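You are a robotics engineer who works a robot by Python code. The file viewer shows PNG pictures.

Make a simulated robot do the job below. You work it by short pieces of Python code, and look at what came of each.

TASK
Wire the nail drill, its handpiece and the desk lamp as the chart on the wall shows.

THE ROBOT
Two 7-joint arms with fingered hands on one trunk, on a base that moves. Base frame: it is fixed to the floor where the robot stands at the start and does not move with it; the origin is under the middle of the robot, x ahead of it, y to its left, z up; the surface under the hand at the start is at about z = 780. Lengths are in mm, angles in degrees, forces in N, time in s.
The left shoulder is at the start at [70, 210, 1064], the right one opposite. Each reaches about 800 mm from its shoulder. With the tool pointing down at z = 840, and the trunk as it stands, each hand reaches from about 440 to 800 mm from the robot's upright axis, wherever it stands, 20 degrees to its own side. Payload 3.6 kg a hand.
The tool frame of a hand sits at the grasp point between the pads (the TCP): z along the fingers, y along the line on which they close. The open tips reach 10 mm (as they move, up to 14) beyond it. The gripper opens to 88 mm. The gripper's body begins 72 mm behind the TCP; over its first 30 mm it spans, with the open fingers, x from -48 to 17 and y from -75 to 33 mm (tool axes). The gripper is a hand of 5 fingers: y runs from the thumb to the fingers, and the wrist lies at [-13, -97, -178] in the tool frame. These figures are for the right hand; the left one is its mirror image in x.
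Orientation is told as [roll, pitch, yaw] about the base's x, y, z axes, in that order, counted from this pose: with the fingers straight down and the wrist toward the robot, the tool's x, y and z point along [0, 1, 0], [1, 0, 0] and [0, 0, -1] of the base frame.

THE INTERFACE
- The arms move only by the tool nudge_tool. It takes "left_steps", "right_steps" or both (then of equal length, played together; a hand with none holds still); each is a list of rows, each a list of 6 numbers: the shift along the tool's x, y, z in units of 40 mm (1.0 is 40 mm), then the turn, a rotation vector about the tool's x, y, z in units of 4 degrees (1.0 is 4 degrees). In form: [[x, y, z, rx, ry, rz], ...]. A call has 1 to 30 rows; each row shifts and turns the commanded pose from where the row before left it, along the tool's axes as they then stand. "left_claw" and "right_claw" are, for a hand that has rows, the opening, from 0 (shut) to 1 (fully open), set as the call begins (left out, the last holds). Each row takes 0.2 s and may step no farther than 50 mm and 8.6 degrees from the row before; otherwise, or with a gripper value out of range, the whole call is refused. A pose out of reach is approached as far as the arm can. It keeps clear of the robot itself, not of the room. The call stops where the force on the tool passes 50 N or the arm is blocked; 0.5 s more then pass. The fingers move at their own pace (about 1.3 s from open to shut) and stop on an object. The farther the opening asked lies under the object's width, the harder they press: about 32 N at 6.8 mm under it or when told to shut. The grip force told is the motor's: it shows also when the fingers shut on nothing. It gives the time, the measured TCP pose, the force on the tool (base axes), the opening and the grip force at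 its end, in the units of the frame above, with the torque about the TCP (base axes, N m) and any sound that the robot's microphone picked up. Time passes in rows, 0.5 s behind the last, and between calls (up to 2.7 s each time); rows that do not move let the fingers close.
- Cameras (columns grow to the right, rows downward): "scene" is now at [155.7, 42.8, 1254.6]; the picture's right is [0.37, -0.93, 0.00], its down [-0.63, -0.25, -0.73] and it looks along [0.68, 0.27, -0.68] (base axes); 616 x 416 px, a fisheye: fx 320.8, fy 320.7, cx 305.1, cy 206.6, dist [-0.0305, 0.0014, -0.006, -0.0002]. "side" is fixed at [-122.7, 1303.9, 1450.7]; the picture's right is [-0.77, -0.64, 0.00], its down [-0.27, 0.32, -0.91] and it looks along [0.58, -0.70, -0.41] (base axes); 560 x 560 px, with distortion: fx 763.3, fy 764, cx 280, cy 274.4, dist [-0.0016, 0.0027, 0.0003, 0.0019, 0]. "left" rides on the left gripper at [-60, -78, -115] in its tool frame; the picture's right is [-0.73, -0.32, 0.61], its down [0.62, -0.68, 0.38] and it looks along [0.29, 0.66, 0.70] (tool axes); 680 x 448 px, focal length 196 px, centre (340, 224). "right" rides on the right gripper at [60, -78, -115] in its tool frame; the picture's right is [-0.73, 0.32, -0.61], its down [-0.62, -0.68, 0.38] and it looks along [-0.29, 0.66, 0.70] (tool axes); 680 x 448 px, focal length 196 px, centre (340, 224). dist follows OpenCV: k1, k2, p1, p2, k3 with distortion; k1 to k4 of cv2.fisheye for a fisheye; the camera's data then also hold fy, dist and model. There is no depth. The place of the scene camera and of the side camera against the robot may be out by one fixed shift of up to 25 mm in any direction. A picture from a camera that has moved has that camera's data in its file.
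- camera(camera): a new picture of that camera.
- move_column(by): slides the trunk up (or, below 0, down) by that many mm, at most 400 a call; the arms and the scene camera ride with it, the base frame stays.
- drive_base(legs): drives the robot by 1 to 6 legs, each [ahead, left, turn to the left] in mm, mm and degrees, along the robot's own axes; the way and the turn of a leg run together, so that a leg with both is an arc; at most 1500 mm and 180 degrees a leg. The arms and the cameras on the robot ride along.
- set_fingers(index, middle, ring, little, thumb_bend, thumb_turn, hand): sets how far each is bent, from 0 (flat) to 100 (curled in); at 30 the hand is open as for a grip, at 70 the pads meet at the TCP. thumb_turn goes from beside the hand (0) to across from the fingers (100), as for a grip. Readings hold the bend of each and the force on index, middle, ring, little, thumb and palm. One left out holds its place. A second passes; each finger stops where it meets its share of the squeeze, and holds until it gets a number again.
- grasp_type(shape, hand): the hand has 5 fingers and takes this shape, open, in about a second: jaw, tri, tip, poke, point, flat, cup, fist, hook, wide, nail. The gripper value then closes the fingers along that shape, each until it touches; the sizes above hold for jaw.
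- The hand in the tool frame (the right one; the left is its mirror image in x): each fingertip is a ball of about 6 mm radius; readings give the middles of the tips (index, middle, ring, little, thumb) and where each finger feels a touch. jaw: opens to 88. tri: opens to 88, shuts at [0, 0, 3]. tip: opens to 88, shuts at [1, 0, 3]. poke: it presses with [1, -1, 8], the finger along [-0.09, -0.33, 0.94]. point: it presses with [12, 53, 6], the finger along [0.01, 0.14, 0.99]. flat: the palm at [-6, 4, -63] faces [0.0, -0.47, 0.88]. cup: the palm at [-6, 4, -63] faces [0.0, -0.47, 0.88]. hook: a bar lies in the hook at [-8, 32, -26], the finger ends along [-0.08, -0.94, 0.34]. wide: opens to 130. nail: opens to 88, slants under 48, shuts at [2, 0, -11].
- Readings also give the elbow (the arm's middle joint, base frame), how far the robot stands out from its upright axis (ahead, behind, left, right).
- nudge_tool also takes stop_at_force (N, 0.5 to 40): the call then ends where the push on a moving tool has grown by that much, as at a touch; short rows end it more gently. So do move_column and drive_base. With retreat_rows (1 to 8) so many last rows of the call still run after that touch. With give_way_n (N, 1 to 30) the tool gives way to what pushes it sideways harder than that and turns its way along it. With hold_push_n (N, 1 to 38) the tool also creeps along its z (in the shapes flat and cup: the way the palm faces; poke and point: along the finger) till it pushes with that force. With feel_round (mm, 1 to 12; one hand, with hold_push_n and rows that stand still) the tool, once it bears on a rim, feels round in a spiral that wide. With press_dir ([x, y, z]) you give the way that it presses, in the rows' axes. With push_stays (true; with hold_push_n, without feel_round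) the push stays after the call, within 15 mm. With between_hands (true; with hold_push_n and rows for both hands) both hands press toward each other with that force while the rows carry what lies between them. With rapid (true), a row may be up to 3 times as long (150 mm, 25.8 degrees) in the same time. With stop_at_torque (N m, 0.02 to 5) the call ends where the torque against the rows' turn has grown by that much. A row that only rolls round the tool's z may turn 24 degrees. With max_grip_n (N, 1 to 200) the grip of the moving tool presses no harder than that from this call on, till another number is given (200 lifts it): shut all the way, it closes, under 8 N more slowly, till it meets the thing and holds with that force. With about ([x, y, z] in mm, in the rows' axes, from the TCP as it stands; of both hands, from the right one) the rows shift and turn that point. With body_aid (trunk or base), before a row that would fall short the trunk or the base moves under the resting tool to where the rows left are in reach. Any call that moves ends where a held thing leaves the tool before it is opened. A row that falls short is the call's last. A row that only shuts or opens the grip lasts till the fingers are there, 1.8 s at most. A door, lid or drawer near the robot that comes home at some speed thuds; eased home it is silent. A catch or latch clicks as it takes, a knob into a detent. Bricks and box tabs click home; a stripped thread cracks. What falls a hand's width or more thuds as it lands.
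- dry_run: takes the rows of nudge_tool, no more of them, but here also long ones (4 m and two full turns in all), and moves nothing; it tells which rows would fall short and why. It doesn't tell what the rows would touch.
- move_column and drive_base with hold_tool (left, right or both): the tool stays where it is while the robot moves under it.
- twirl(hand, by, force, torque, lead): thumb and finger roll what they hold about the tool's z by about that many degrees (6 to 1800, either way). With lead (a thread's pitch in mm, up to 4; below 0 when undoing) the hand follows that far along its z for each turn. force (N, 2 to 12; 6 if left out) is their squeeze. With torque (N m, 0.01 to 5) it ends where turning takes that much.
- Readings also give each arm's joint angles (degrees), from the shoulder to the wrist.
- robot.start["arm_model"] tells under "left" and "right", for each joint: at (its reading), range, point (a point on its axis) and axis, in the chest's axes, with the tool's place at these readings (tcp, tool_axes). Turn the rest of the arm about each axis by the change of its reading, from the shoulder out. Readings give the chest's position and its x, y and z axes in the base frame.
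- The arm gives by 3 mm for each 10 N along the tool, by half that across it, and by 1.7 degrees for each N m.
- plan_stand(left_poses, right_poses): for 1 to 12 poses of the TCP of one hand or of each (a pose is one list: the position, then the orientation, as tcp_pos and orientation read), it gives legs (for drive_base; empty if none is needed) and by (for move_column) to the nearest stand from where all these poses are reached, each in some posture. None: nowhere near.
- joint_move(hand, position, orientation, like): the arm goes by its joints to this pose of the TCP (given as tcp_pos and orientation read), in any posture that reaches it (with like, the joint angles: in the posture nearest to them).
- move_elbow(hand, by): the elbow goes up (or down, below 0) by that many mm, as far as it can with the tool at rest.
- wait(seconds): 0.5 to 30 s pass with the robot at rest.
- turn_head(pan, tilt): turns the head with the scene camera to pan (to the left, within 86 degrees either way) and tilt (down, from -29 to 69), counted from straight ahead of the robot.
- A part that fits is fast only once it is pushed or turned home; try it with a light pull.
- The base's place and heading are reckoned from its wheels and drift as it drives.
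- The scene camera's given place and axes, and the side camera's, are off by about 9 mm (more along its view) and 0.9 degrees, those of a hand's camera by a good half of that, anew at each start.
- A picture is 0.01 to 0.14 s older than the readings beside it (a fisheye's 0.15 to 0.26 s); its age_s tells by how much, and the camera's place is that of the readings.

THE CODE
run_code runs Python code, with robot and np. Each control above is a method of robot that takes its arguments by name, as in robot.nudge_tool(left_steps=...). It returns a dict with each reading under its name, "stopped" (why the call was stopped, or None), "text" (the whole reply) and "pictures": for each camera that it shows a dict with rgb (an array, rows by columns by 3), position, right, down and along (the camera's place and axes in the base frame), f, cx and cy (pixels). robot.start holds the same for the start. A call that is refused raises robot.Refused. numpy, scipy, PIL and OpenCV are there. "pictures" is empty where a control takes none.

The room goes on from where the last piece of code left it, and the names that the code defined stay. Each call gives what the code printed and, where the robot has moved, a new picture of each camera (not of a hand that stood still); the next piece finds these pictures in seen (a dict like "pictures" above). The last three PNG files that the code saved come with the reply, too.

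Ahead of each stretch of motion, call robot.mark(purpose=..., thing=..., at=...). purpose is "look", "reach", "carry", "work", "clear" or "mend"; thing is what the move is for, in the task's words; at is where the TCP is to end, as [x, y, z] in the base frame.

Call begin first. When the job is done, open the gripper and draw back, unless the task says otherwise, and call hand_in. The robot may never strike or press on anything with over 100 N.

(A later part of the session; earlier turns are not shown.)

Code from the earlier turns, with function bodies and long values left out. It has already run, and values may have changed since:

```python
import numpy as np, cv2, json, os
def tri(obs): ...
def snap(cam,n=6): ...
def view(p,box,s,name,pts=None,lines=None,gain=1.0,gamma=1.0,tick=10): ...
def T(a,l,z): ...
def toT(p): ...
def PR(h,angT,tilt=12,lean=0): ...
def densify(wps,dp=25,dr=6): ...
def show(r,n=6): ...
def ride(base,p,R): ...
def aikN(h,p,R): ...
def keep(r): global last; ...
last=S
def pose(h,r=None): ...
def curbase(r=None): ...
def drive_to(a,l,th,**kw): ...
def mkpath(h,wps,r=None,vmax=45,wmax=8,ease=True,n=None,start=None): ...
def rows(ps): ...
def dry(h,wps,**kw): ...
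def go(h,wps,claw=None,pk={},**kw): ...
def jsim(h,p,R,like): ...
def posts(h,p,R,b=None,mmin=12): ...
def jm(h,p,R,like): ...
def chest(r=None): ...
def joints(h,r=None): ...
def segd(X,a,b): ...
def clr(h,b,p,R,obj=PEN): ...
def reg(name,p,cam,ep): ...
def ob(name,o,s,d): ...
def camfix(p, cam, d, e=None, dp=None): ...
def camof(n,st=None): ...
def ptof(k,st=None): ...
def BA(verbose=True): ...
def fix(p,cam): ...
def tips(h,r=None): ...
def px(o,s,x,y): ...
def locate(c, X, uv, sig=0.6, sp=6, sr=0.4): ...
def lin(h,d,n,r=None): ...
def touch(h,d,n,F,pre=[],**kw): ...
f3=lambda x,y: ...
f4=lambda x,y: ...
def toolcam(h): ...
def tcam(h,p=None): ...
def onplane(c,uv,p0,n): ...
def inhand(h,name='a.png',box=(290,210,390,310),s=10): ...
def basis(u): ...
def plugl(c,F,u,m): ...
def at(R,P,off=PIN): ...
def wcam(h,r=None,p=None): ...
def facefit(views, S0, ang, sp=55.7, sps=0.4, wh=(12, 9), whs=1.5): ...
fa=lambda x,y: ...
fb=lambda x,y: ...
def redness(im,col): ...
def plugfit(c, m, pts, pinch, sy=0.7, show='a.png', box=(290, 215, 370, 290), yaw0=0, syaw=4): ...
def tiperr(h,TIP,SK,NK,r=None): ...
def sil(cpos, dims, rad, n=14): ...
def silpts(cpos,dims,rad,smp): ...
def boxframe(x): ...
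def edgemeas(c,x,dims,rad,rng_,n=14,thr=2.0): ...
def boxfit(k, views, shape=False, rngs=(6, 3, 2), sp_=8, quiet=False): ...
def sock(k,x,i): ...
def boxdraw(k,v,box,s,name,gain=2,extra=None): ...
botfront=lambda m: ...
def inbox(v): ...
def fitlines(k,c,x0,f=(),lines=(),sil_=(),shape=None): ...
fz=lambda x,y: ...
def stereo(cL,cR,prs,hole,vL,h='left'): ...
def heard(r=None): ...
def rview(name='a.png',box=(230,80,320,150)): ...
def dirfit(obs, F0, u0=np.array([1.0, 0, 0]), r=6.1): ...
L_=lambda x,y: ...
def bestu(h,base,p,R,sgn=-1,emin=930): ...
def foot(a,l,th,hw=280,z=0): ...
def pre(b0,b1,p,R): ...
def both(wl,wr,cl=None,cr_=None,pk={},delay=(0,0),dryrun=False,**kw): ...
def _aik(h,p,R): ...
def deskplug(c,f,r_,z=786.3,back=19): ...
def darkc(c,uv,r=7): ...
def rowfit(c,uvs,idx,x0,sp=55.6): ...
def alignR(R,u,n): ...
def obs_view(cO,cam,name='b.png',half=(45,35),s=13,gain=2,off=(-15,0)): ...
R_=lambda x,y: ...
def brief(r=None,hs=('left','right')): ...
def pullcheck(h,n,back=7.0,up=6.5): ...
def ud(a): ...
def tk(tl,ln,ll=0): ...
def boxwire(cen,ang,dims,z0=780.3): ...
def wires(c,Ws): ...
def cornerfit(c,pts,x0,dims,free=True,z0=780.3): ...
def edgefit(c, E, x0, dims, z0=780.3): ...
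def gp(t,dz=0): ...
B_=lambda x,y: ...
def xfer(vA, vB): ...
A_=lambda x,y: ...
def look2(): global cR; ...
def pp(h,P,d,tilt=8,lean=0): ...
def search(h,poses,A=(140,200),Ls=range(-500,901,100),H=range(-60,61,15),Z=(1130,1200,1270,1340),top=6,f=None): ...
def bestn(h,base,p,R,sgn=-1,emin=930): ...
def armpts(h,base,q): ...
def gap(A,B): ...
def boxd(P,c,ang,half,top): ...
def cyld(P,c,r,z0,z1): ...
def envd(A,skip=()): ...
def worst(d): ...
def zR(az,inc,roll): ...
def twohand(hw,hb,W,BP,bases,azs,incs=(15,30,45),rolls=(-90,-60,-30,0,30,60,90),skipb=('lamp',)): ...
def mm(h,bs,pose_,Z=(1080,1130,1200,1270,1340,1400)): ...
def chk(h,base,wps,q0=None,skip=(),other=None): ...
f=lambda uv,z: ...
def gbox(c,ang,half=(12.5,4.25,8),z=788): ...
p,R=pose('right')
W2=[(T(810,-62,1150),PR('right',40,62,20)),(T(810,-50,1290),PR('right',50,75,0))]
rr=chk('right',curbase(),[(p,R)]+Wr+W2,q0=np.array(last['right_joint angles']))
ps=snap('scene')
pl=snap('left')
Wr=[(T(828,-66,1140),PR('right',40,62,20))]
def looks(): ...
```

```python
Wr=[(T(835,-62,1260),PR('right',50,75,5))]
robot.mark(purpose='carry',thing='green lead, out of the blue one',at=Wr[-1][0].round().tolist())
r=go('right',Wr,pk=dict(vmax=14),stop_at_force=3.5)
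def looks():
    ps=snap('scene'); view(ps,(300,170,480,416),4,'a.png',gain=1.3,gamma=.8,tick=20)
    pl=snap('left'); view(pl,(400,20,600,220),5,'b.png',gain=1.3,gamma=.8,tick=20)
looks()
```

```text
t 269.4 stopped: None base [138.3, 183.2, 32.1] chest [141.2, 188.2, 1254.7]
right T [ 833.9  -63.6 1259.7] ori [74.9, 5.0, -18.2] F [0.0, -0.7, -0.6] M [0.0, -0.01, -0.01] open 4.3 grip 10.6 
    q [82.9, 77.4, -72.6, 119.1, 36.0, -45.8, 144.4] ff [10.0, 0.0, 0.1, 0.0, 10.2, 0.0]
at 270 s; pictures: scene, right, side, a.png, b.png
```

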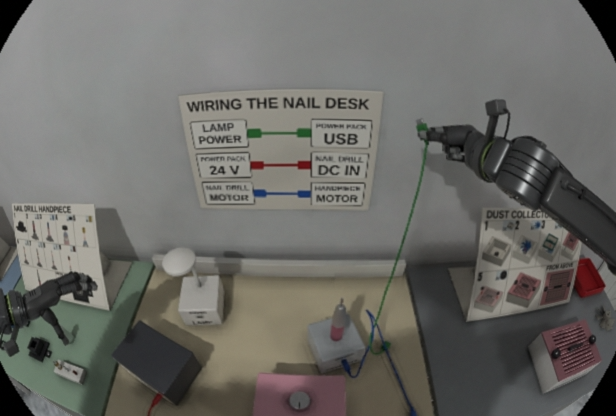

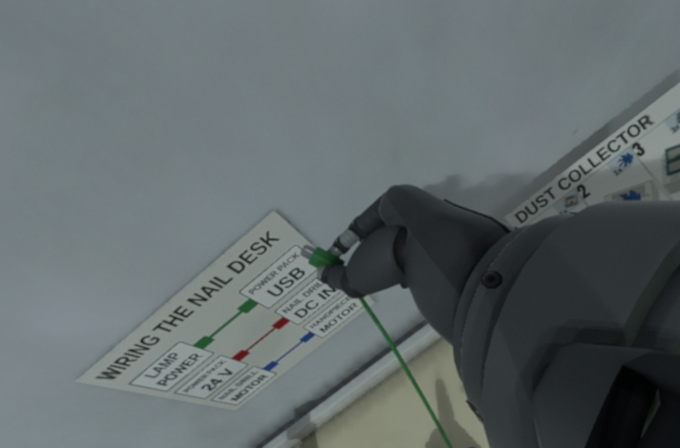

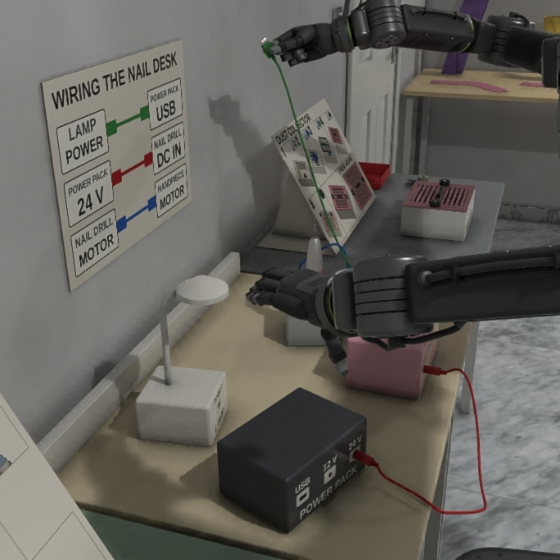

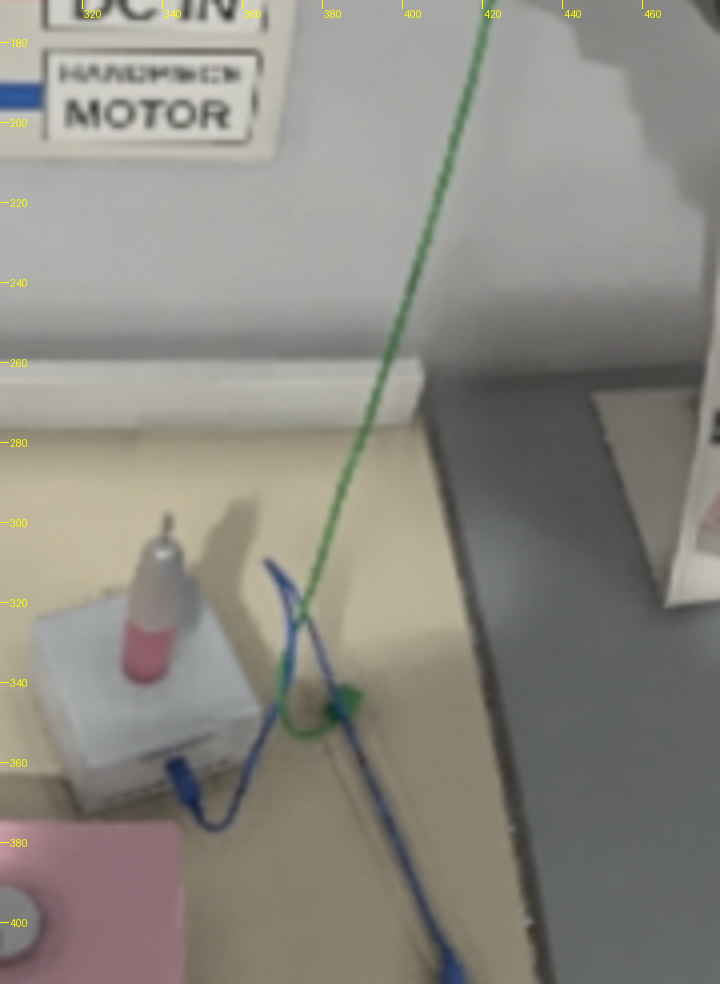

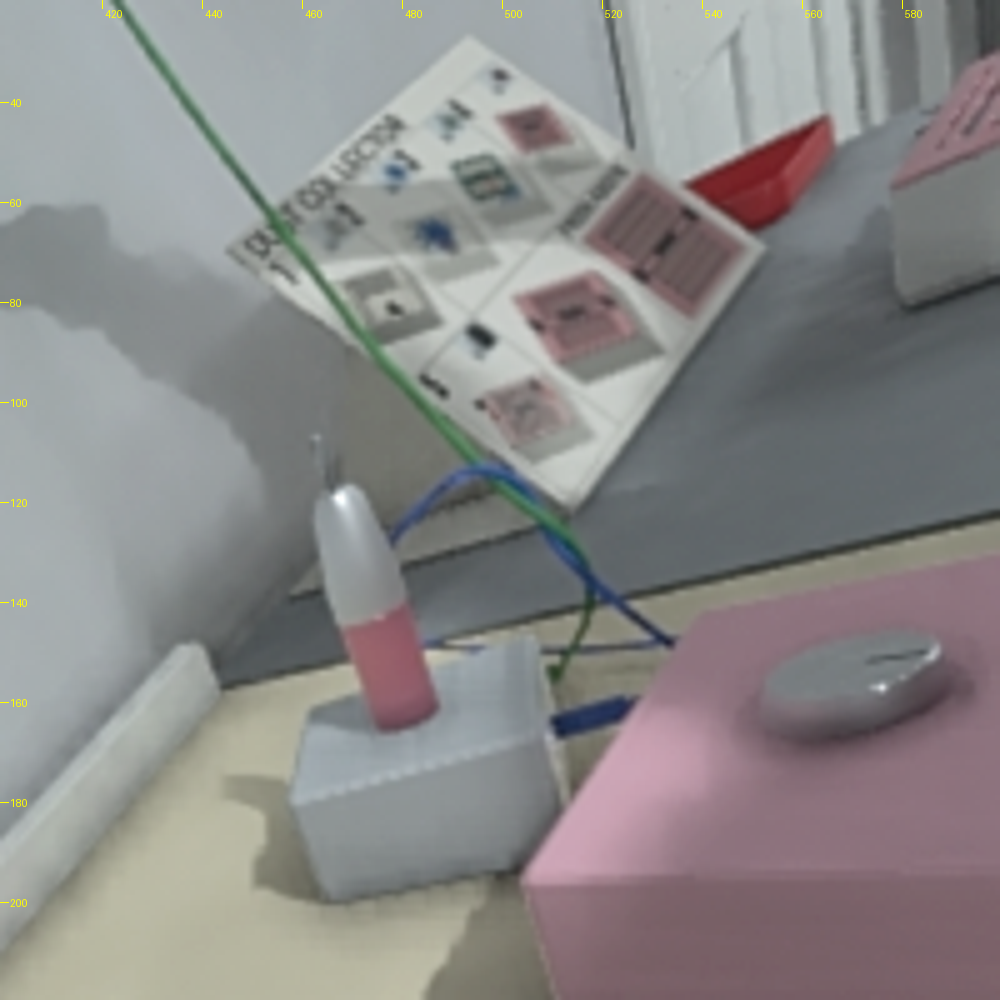

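```python
p,R=pose('right')
for P_ in(T(770,-60,1380),T(750,-55,1470)):
    for d,tl,ln in((50,75,5),(65,85,0),(80,85,0),(60,95,0),(80,95,0)):
        print(toT(P_),d,tl,ln,bestn('right',curbase(),P_,PR('right',d,tl,ln))[:2])
```

```text
[ 770.  -60. 1380.] 50 75 5 (np.float64(12.53770433049516), array([ 89.57,  76.64, -53.84, 124.04,  57.21, -65.55, 132.56]))
[ 770.  -60. 1380.] 65 85 0 (np.float64(22.838429990362215), array([ 41.93,  69.6 ,  -5.71, 121.16,  63.51, -49.56, 111.66]))
[ 770.  -60. 1380.] 80 85 0 (np.float64(29.113054458963603), array([ 42.61,  62.48,  -1.29, 110.28,  88.28, -51.89,  83.  ]))
[ 770.  -60. 1380.] 60 95 0 (np.float64(17.510931066397916), array([ 33.89,  71.06,  -4.38, 126.49,  43.78, -42.21, 133.66]))
[ 770.  -60. 1380.] 80 95 0 (np.float64(31.35007384756028), array([ 34.34,  60.37,   3.34, 112.65,  87.91, -42.16,  86.15]))
[ 750.  -55. 1470.] 50 75 5 (np.float64(18.107417360154187), array([ 150.88,   70.67, -107.16,  115.05,   73.57,  -62.89,  132.55]))
[ 750.  -55. 1470.] 65 85 0 (np.float64(20.45706518883877), array([ 74.53,  68.85, -23.99, 115.03,  70.62, -60.54, 112.79]))
[ 750.  -55. 1470.] 80 85 0 (np.float64(23.94828764883647), array([ 71.08,  66.44, -19.72, 104.96,  91.94, -57.05,  90.35]))
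[ 750.  -55. 1470.] 60 95 0 (np.float64(22.13838842806075), array([ 63.15,  67.06, -15.63, 121.86,  55.13, -57.31, 127.65]))
[ 750.  -55. 1470.] 80 95 0 (np.float64(29.279201151247207), array([ 57.93,  61.81,  -6.86, 109.09,  86.47, -51.72,  96.14]))
at 270 s; pictures: none, as the robot has not moved
```

```python
Wr=[(T(795,-60,1340),PR('right',64,80,0)),(T(768,-56,1430),PR('right',78,84,0))]
robot.mark(purpose='carry',thing='green lead, out of the blue one',at=Wr[-1][0].round().tolist())
r=go('right',Wr,pk=dict(vmax=14),stop_at_force=3.5)
looks()
```

```text
t 277.6 stopped: None base [138.3, 183.2, 32.1] chest [142.4, 189.1, 1258.2]
right T [ 769.2  -55.  1431.4] ori [84.0, -0.2, 9.9] F [0.3, 0.0, -0.6] M [0.01, 0.01, 0.04] open 4.7 grip 11.4 
    q [94.4, 79.7, -60.7, 107.8, 100.9, -36.0, 87.5] ff [11.0, 0.0, 0.0, 0.1, 11.1, 0.0]
at 279 s; pictures: scene, right, side, a.png, b.png
```

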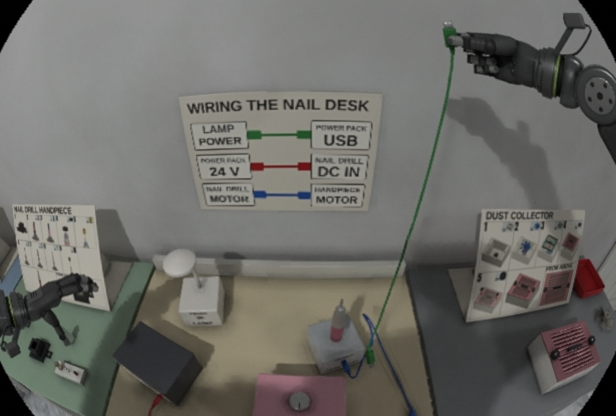

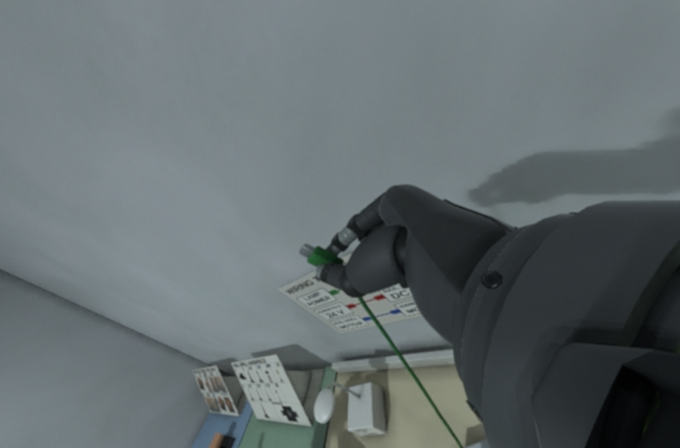

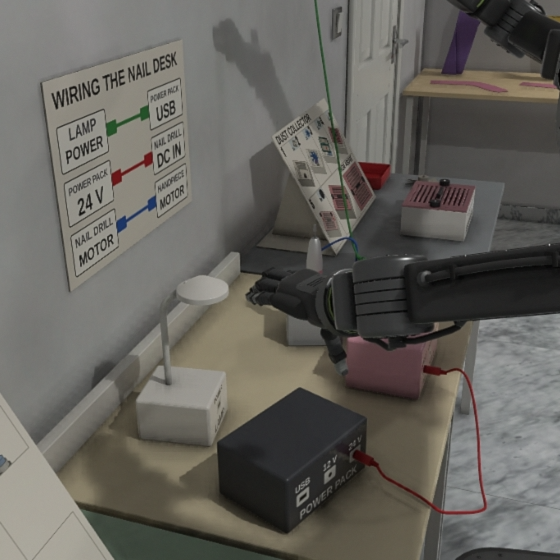

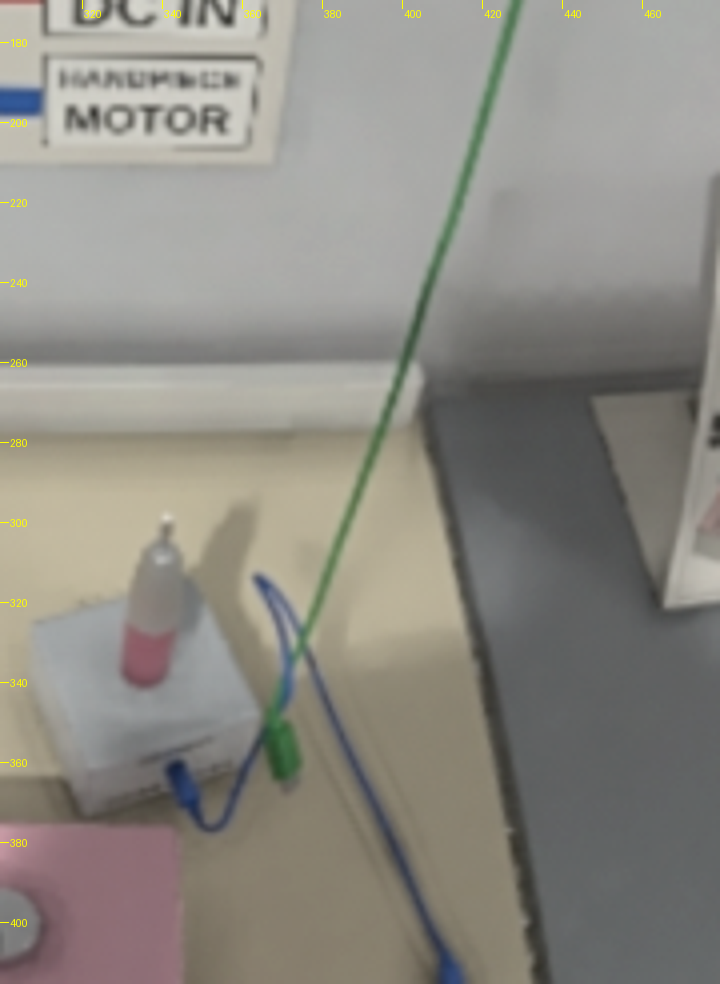

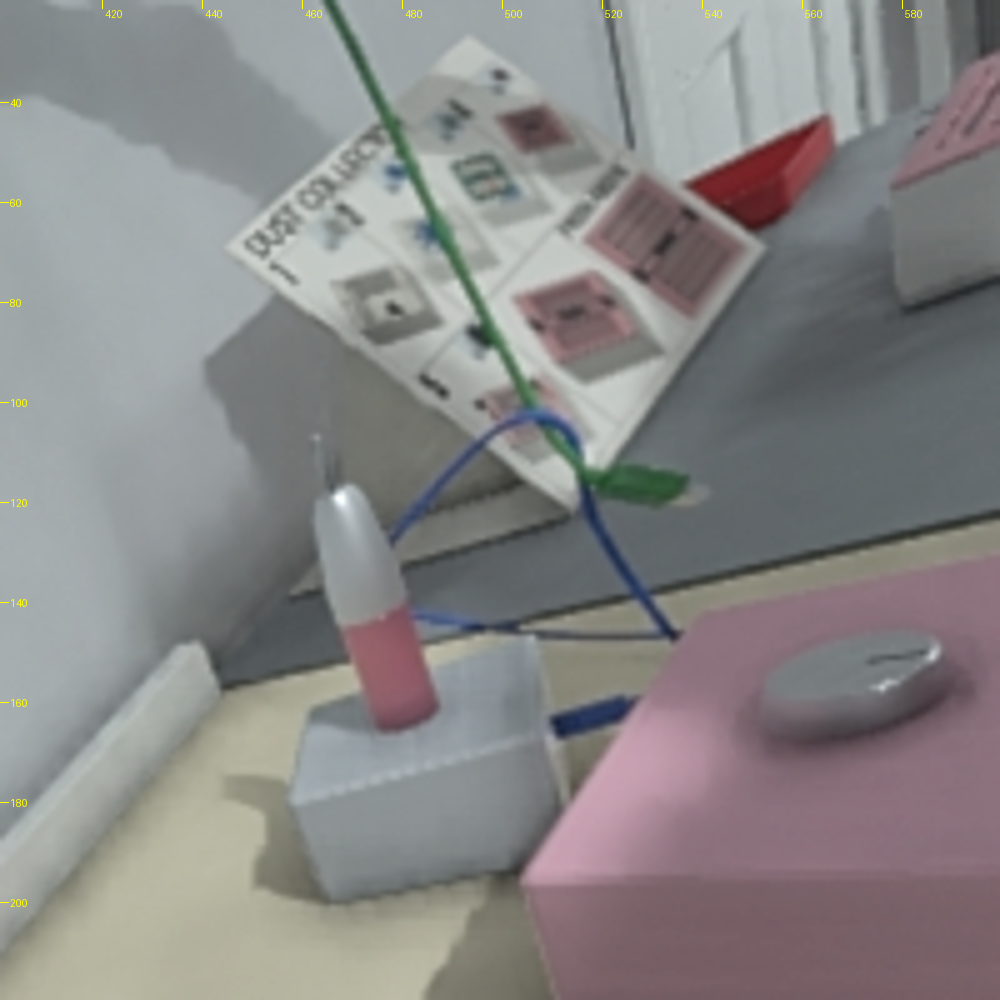

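```python
sc=fix(snap('scene',10),'scene'); cl=wcam('left',p=snap('left',10)); sd=fix(snap('side',10),'side')
view(sc,(345,300,405,380),12,'a.png',gain=1.3,gamma=.8,tick=10)
view(cl,(470,80,560,160),12,'b.png',gain=1.3,gamma=.8,tick=10)
view(sd,(305,200,385,280),12,'c.png',gain=1.4,gamma=.8,tick=10)
```

```text
at 279 s; pictures: a.png, b.png, c.png
```

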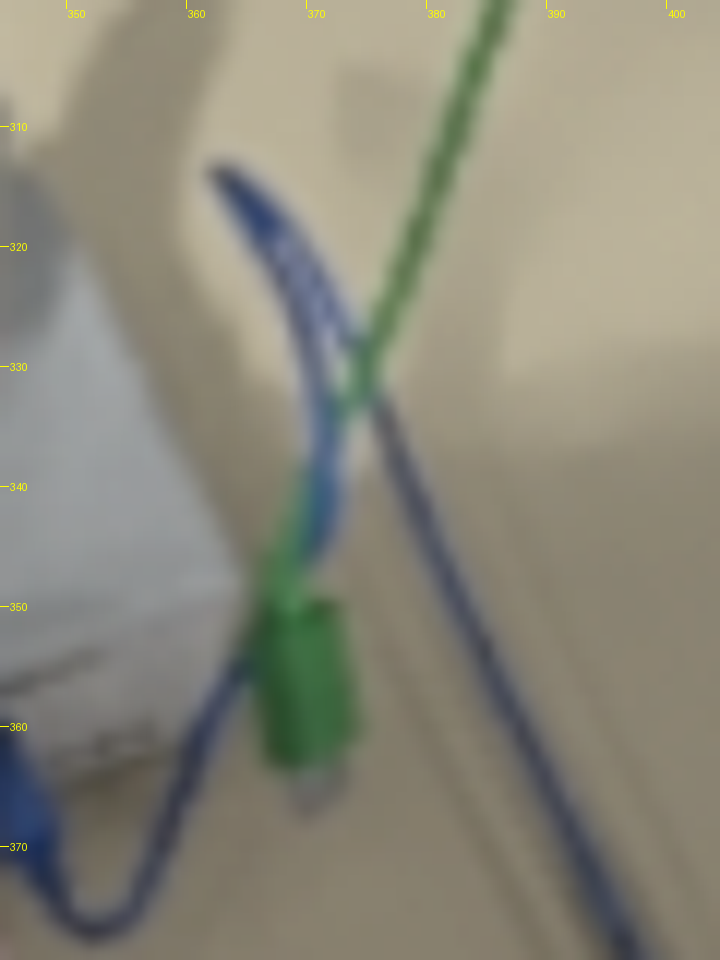

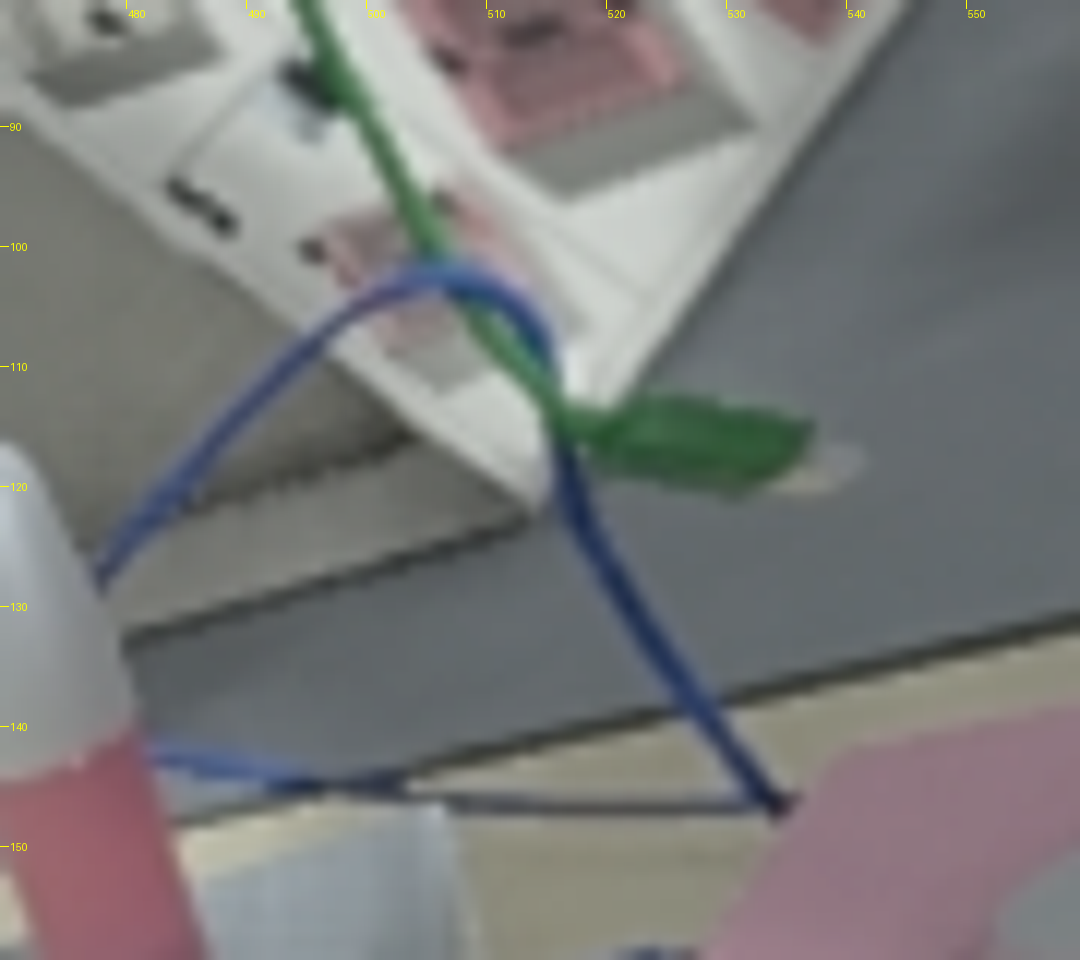

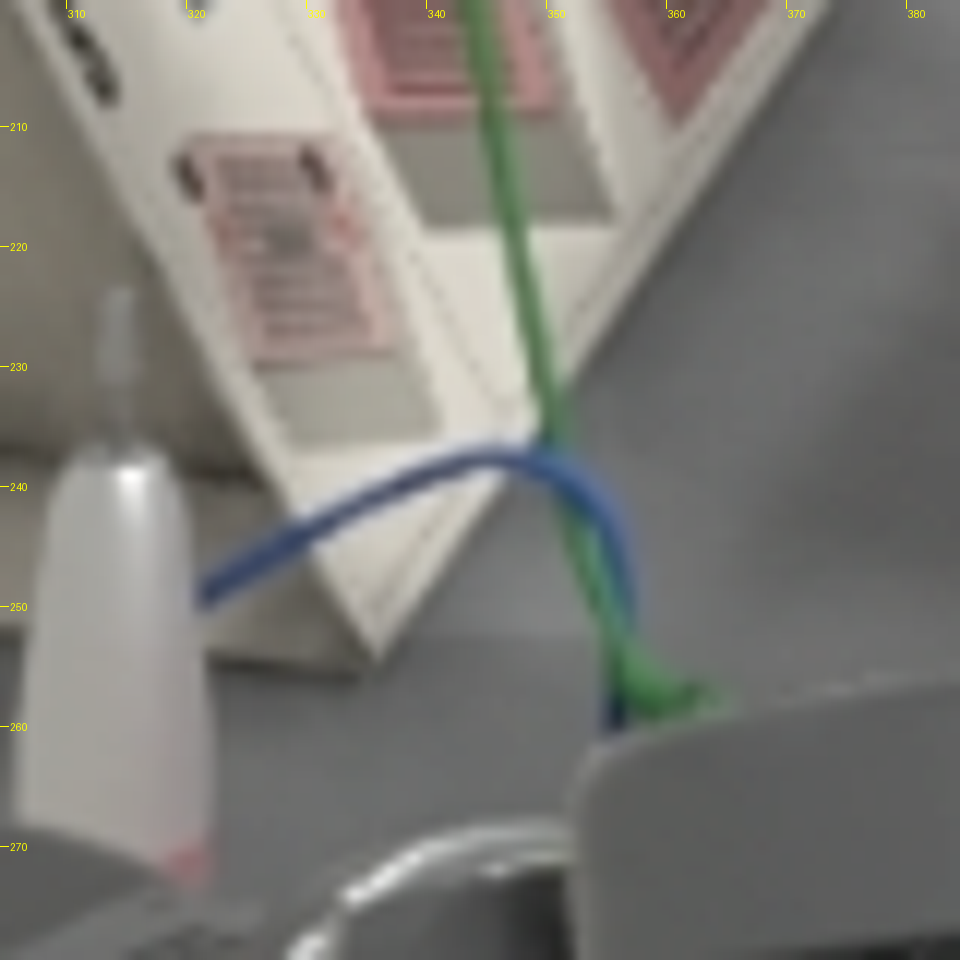

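```python
for nm,o in(('rear',[(sc,(368.5,350)),(cl,(519,115.5)),(sd,(358,257))]),('tip',[(sc,(371,366.5)),(cl,(540,118.5))]),('c2',[(sc,(373,334)),(cl,(506,102)),(sd,(350.5,238))])):
    X,e=tri(o); print(nm,toT(X).round(),e)
Wr=[(T(785,-56,1495),PR('right',80,88,0))]
dry('right',Wr)
robot.mark(purpose='carry',thing='green lead, out of the blue one',at=Wr[-1][0].round().tolist())
r=go('right',Wr,pk=dict(vmax=14),stop_at_force=3.0)
looks()
```

```text
rear [648.  12. 916.] [[-0.2, -1.2], [1.0, 1.3], [0.6, -1.3]]
tip [619.   7. 898.] [[-0.1, -0.7], [1.0, -0.0]]
c2 [664.   9. 951.] [[-0.5, -1.3], [1.6, 1.6], [0.3, -1.9]]
3 rows: every row is in reach
right fingertips at the last pose, as now bent (base frame): [[754.0, 244.0, 1498.0], [756.0, 190.0, 1489.0], [756.0, 183.0, 1474.0], [756.0, 178.0, 1465.0], [738.0, 239.0, 1496.0]]
t 282.5 stopped: None base [138.3, 183.2, 32.1] chest [140.0, 188.1, 1255.0]
right T [ 783.2  -56.2 1492.3] ori [87.6, 0.2, 11.5] F [-0.3, -1.2, -1.2] M [0.01, -0.01, 0.0] open 3.1 grip 10.8 
    q [103.4, 71.4, -61.6, 95.8, 105.6, -42.1, 84.8] ff [10.7, 0.0, 0.0, 0.1, 10.6, 0.1]
at 284 s; pictures: scene, right, side, a.png, b.png
```

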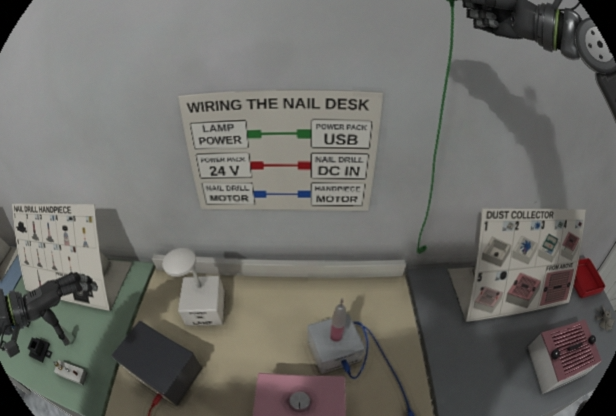

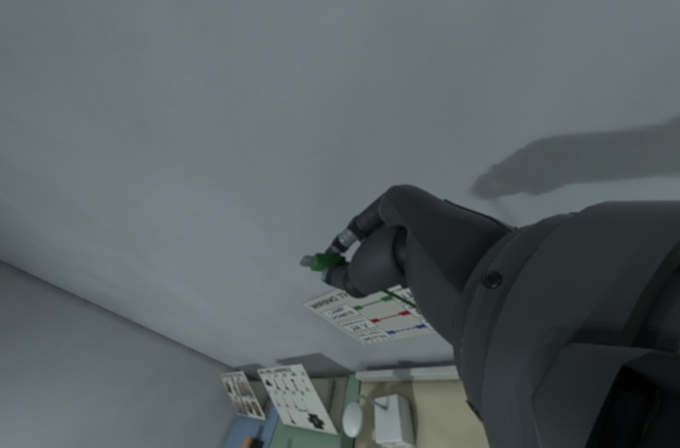

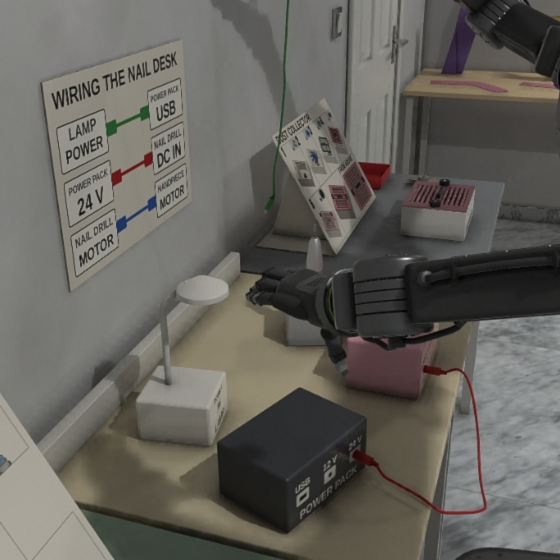

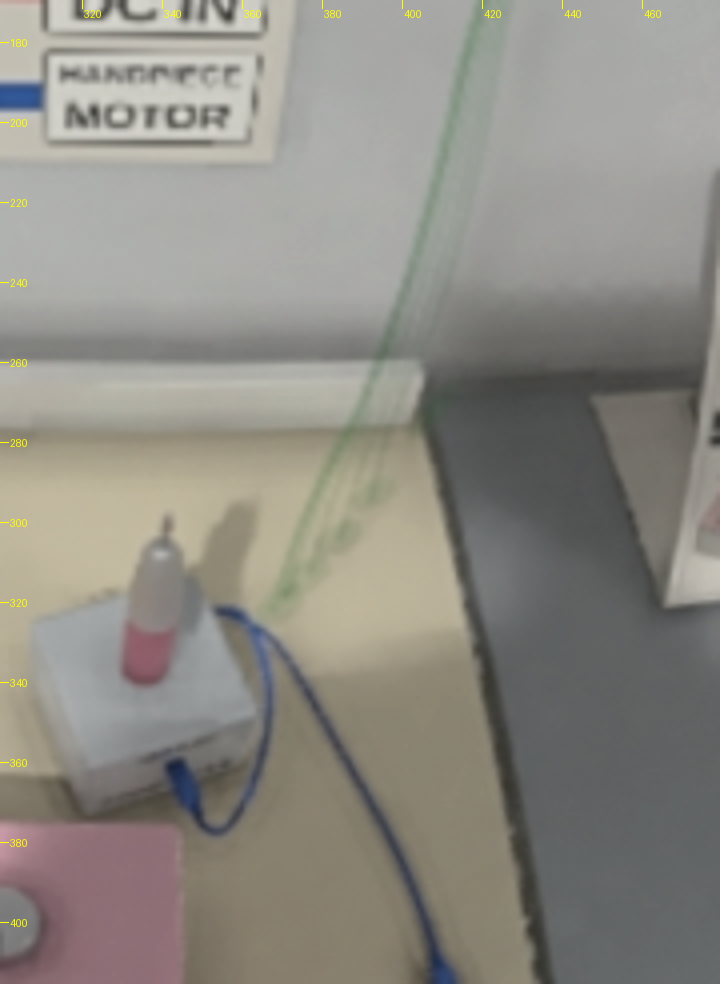

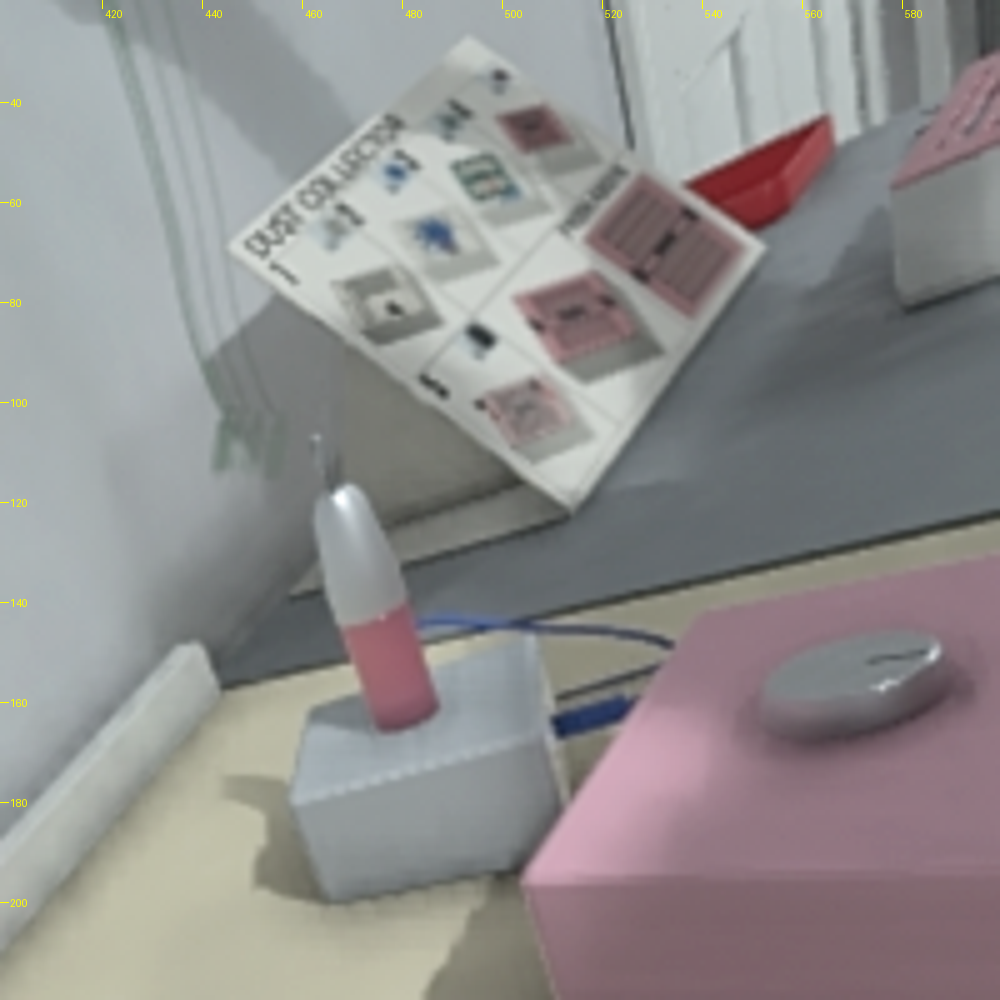

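```python
view(snap('right',4),(280,200,440,330),6,'a.png',gain=1.9,gamma=.8,tick=10)
print(last['right_fingertips'],last['right_touch'])
r=keep(robot.wait(seconds=1.0)); brief(r,('right',)); print(r['right_fingertips'],r['right_touch'])
ims=[robot.camera(camera='side')['pictures']['side']['rgb'].astype(float) for i in range(10)]
m=np.array(ims); g=(m[...,1]-(m[...,0]+m[...,2])/2); k=g.argmax(0); out=np.take_along_axis(m,k[None,...,None],0)[0]
view(dict(rgb=out),(200,0,420,300),3,'b.png',gain=1.2,tick=20)
```

```text
[[0.6, 7.2, 3.5], [-6.9, -2.3, -49.4], [-21.5, -3.9, -54.7], [-30.6, -5.0, -60.0], [4.6, -10.0, 2.8]] [[2.2, 3.8, 4.5], None, None, None, [2.9, -6.4, 3.4]]
t 288.2 stopped: None base [138.3, 183.2, 32.1] chest [140.0, 188.1, 1255.0]
right T [ 783.   -56.2 1492.4] ori [87.6, 0.2, 11.5] F [0.5, 0.0, -0.3] M [0.0, -0.01, -0.02] open 3.7 grip 11.0 
    q [103.4, 71.4, -61.6, 95.8, 105.6, -42.1, 84.8] ff [11.2, 0.0, 0.0, 0.1, 11.2, 0.1]
[[4.7, 6.5, 4.5], [-6.9, -2.3, -49.4], [-21.5, -3.9, -54.7], [-30.6, -5.0, -60.0], [3.9, -10.1, 2.4]] [[5.2, 4.4, 3.3], None, None, None, [4.4, -5.6, 2.9]]
at 289 s; pictures: scene, side, a.png, b.png
```

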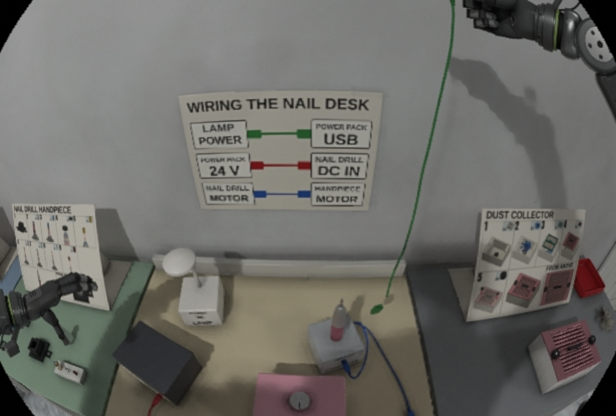

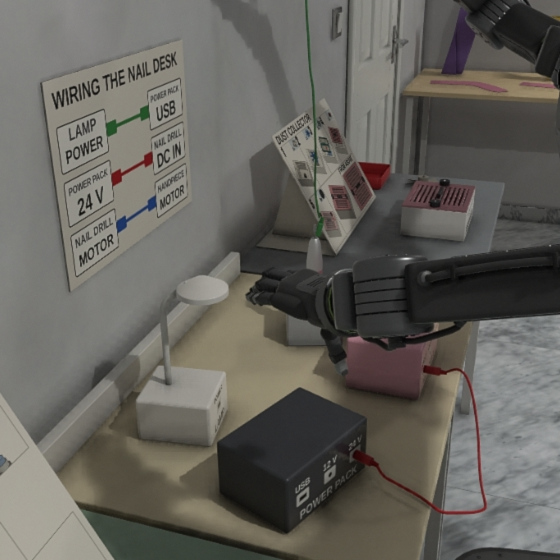

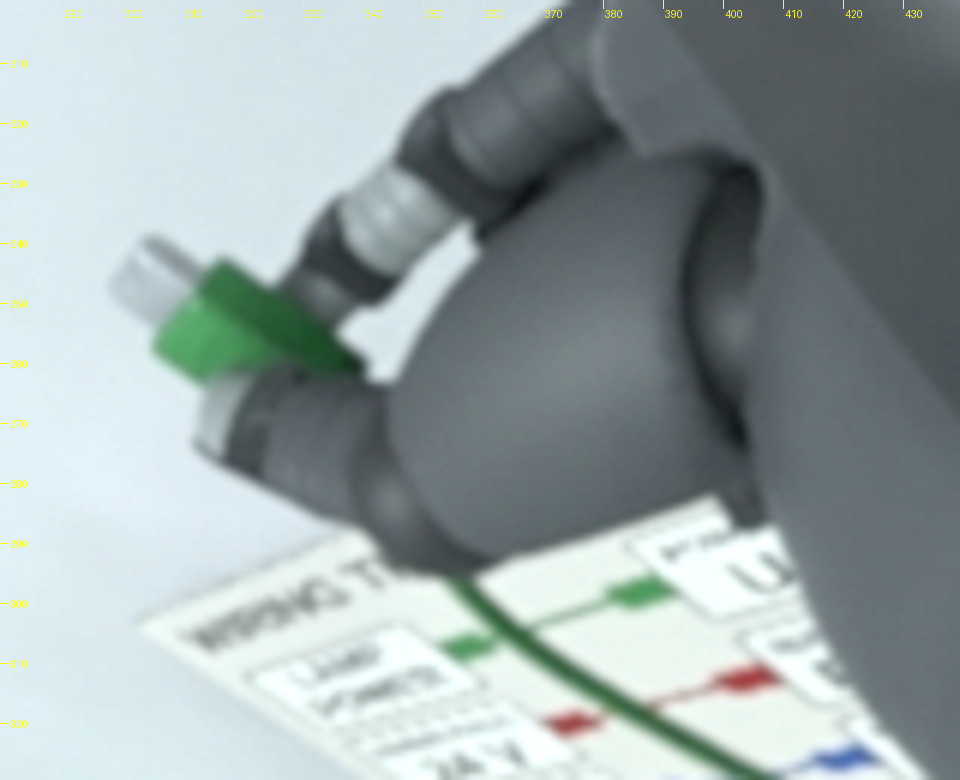

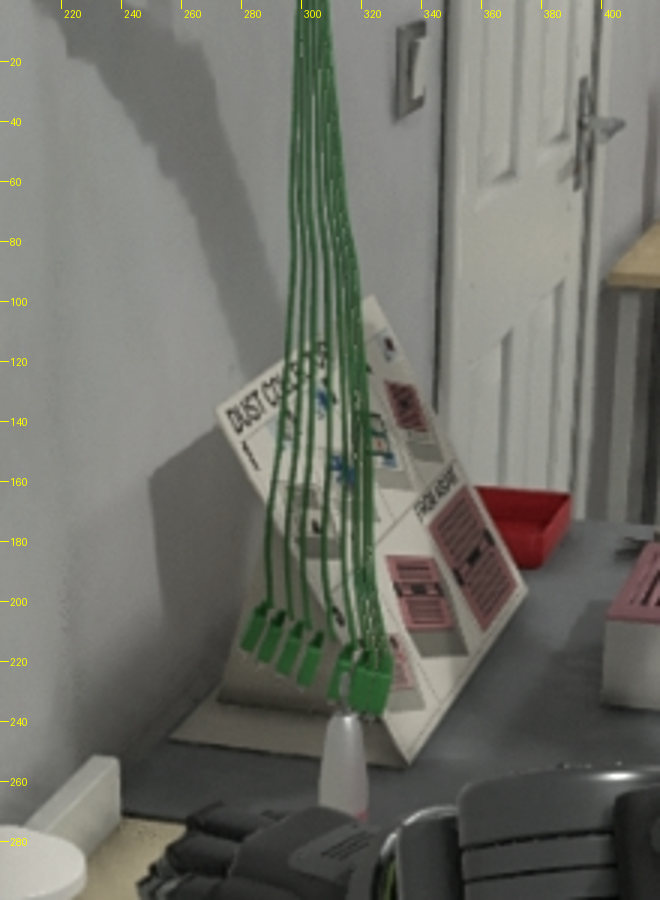

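```python
p,R=pose('right')
WA=[(T(825,40,1470),PR('right',92,84,0)),(T(822,130,1425),PR('right',105,78,0)),(T(795,170,1385),PR('right',112,74,0))]
WB=[(T(800,178,1335),PR('right',114,72,0)),(T(860,240,1235),PR('right',120,62,0)),(T(850,290,1150),PR('right',130,52,0)),(T(740,285,1010),PR('right',150,38,0)),(T(630,305,890),PR('right',168,25,0)),(T(560,312,815),PR('right',175,15,0))]
Lq=armpts('left',curbase(),np.array(last['left_joint angles']))
rr=chk('right',curbase(),[(p,R)]+WA+WB,q0=np.array(last['right_joint angles']),other=Lq); show(rr,10)
dry('right',WA+WB)
```

```text
margin -1 end q [  64   10 -107   79   87  -29   -6] {'head': (32, 0.76), 'pink': (24, 1.0), 'pack': (29, 0.98), 'wall': (34, 0.48), 'desk': (38, 1.0)}
margin -0.9
[[  99   71  -56   96  104  -44   85]
 [ 106   56  -71   82  119  -40   66]
 [ 103   44  -74   75  129  -43   50]
 [  95   41  -71   80  128  -44   43]
 [  89   29  -73   62  129  -49   26]
 [  92   10  -95   33  151  -56   -3]
 [  84   13  -91   48  138  -53  -10]
 [  78   16  -94   62  128  -47  -15]
 [  71   14  -98   72  115  -40  -18]
 [  64   10 -107   79   87  -29   -6]]
24 rows: every row is in reach
right fingertips at the last pose, as now bent (base frame): [[397.0, 506.0, 815.0], [424.0, 504.0, 863.0], [440.0, 507.0, 865.0], [449.0, 509.0, 868.0], [403.0, 490.0, 817.0]]
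at 292 s; pictures: scene, side
```

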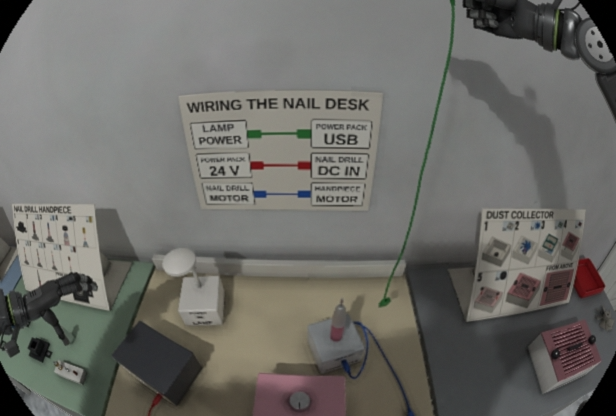

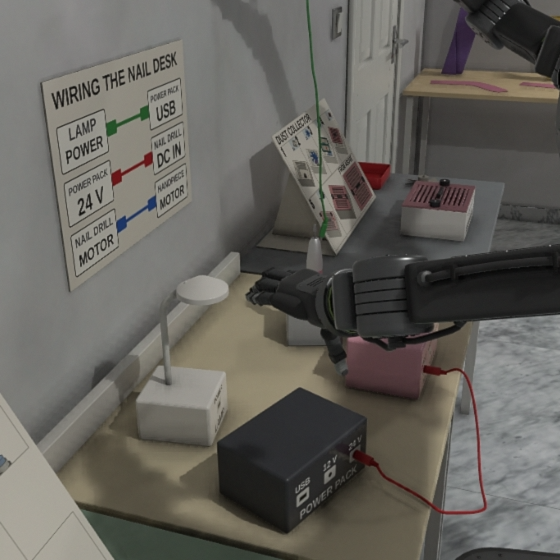

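```python
WA=[(T(828,35,1475),PR('right',90,84,0)),(T(825,130,1430),PR('right',100,78,0)),(T(802,175,1385),PR('right',104,74,0))]
def gos(h,wps,N,claw=None,**kw):
    ps=mkpath(h,wps,n=200,ease=False); s=np.linspace(0,1,N+1); s=s-np.sin(2*np.pi*s)/(2*np.pi)*0.85
    rw=rows([ps[int(round(x*200))] for x in s]); a={h+'_steps':rw}
    if claw is not None: a[h+'_claw']=claw
    r=keep(robot.nudge_tool(**a,**kw)); brief(r,(h,)); return r
robot.mark(purpose='carry',thing='green lead',at=WA[-1][0].round().tolist())
r=gos('right',WA,16); print(r['right_touch'])
def multi(cam,n=8):
    ps=[robot.camera(camera=cam)['pictures'][cam] for i in range(n)]
    m=np.array([p['rgb'].astype(float) for p in ps]); g=(m[...,1]-(m[...,0]+m[...,2])/2); k=g.argmax(0); p=dict(ps[-1]); p['rgb']=np.take_along_axis(m,k[None,...,None],0)[0]; return p
view(multi('scene'),(220,200,400,400),4,'a.png',gain=1.2,tick=20)
view(multi('left'),(380,100,540,260),5,'b.png',gain=1.2,tick=20)
```

```text
t 295.8 stopped: None base [138.3, 183.2, 32.1] chest [142.2, 189.4, 1253.4]
right T [ 802.4  176.4 1388.4] ori [74.2, -0.3, 36.2] F [0.0, -0.2, 0.9] M [0.01, 0.06, 0.0] open 3.7 grip 11.2 
    q [95.5, 41.9, -66.4, 85.5, 109.1, -41.2, 64.9] ff [11.2, 0.1, 0.0, 0.0, 11.1, 0.0]
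[[4.9, 3.6, 4.0], None, None, None, [4.3, -5.7, 3.0]]
at 298 s; pictures: scene, right, side, a.png, b.png
```

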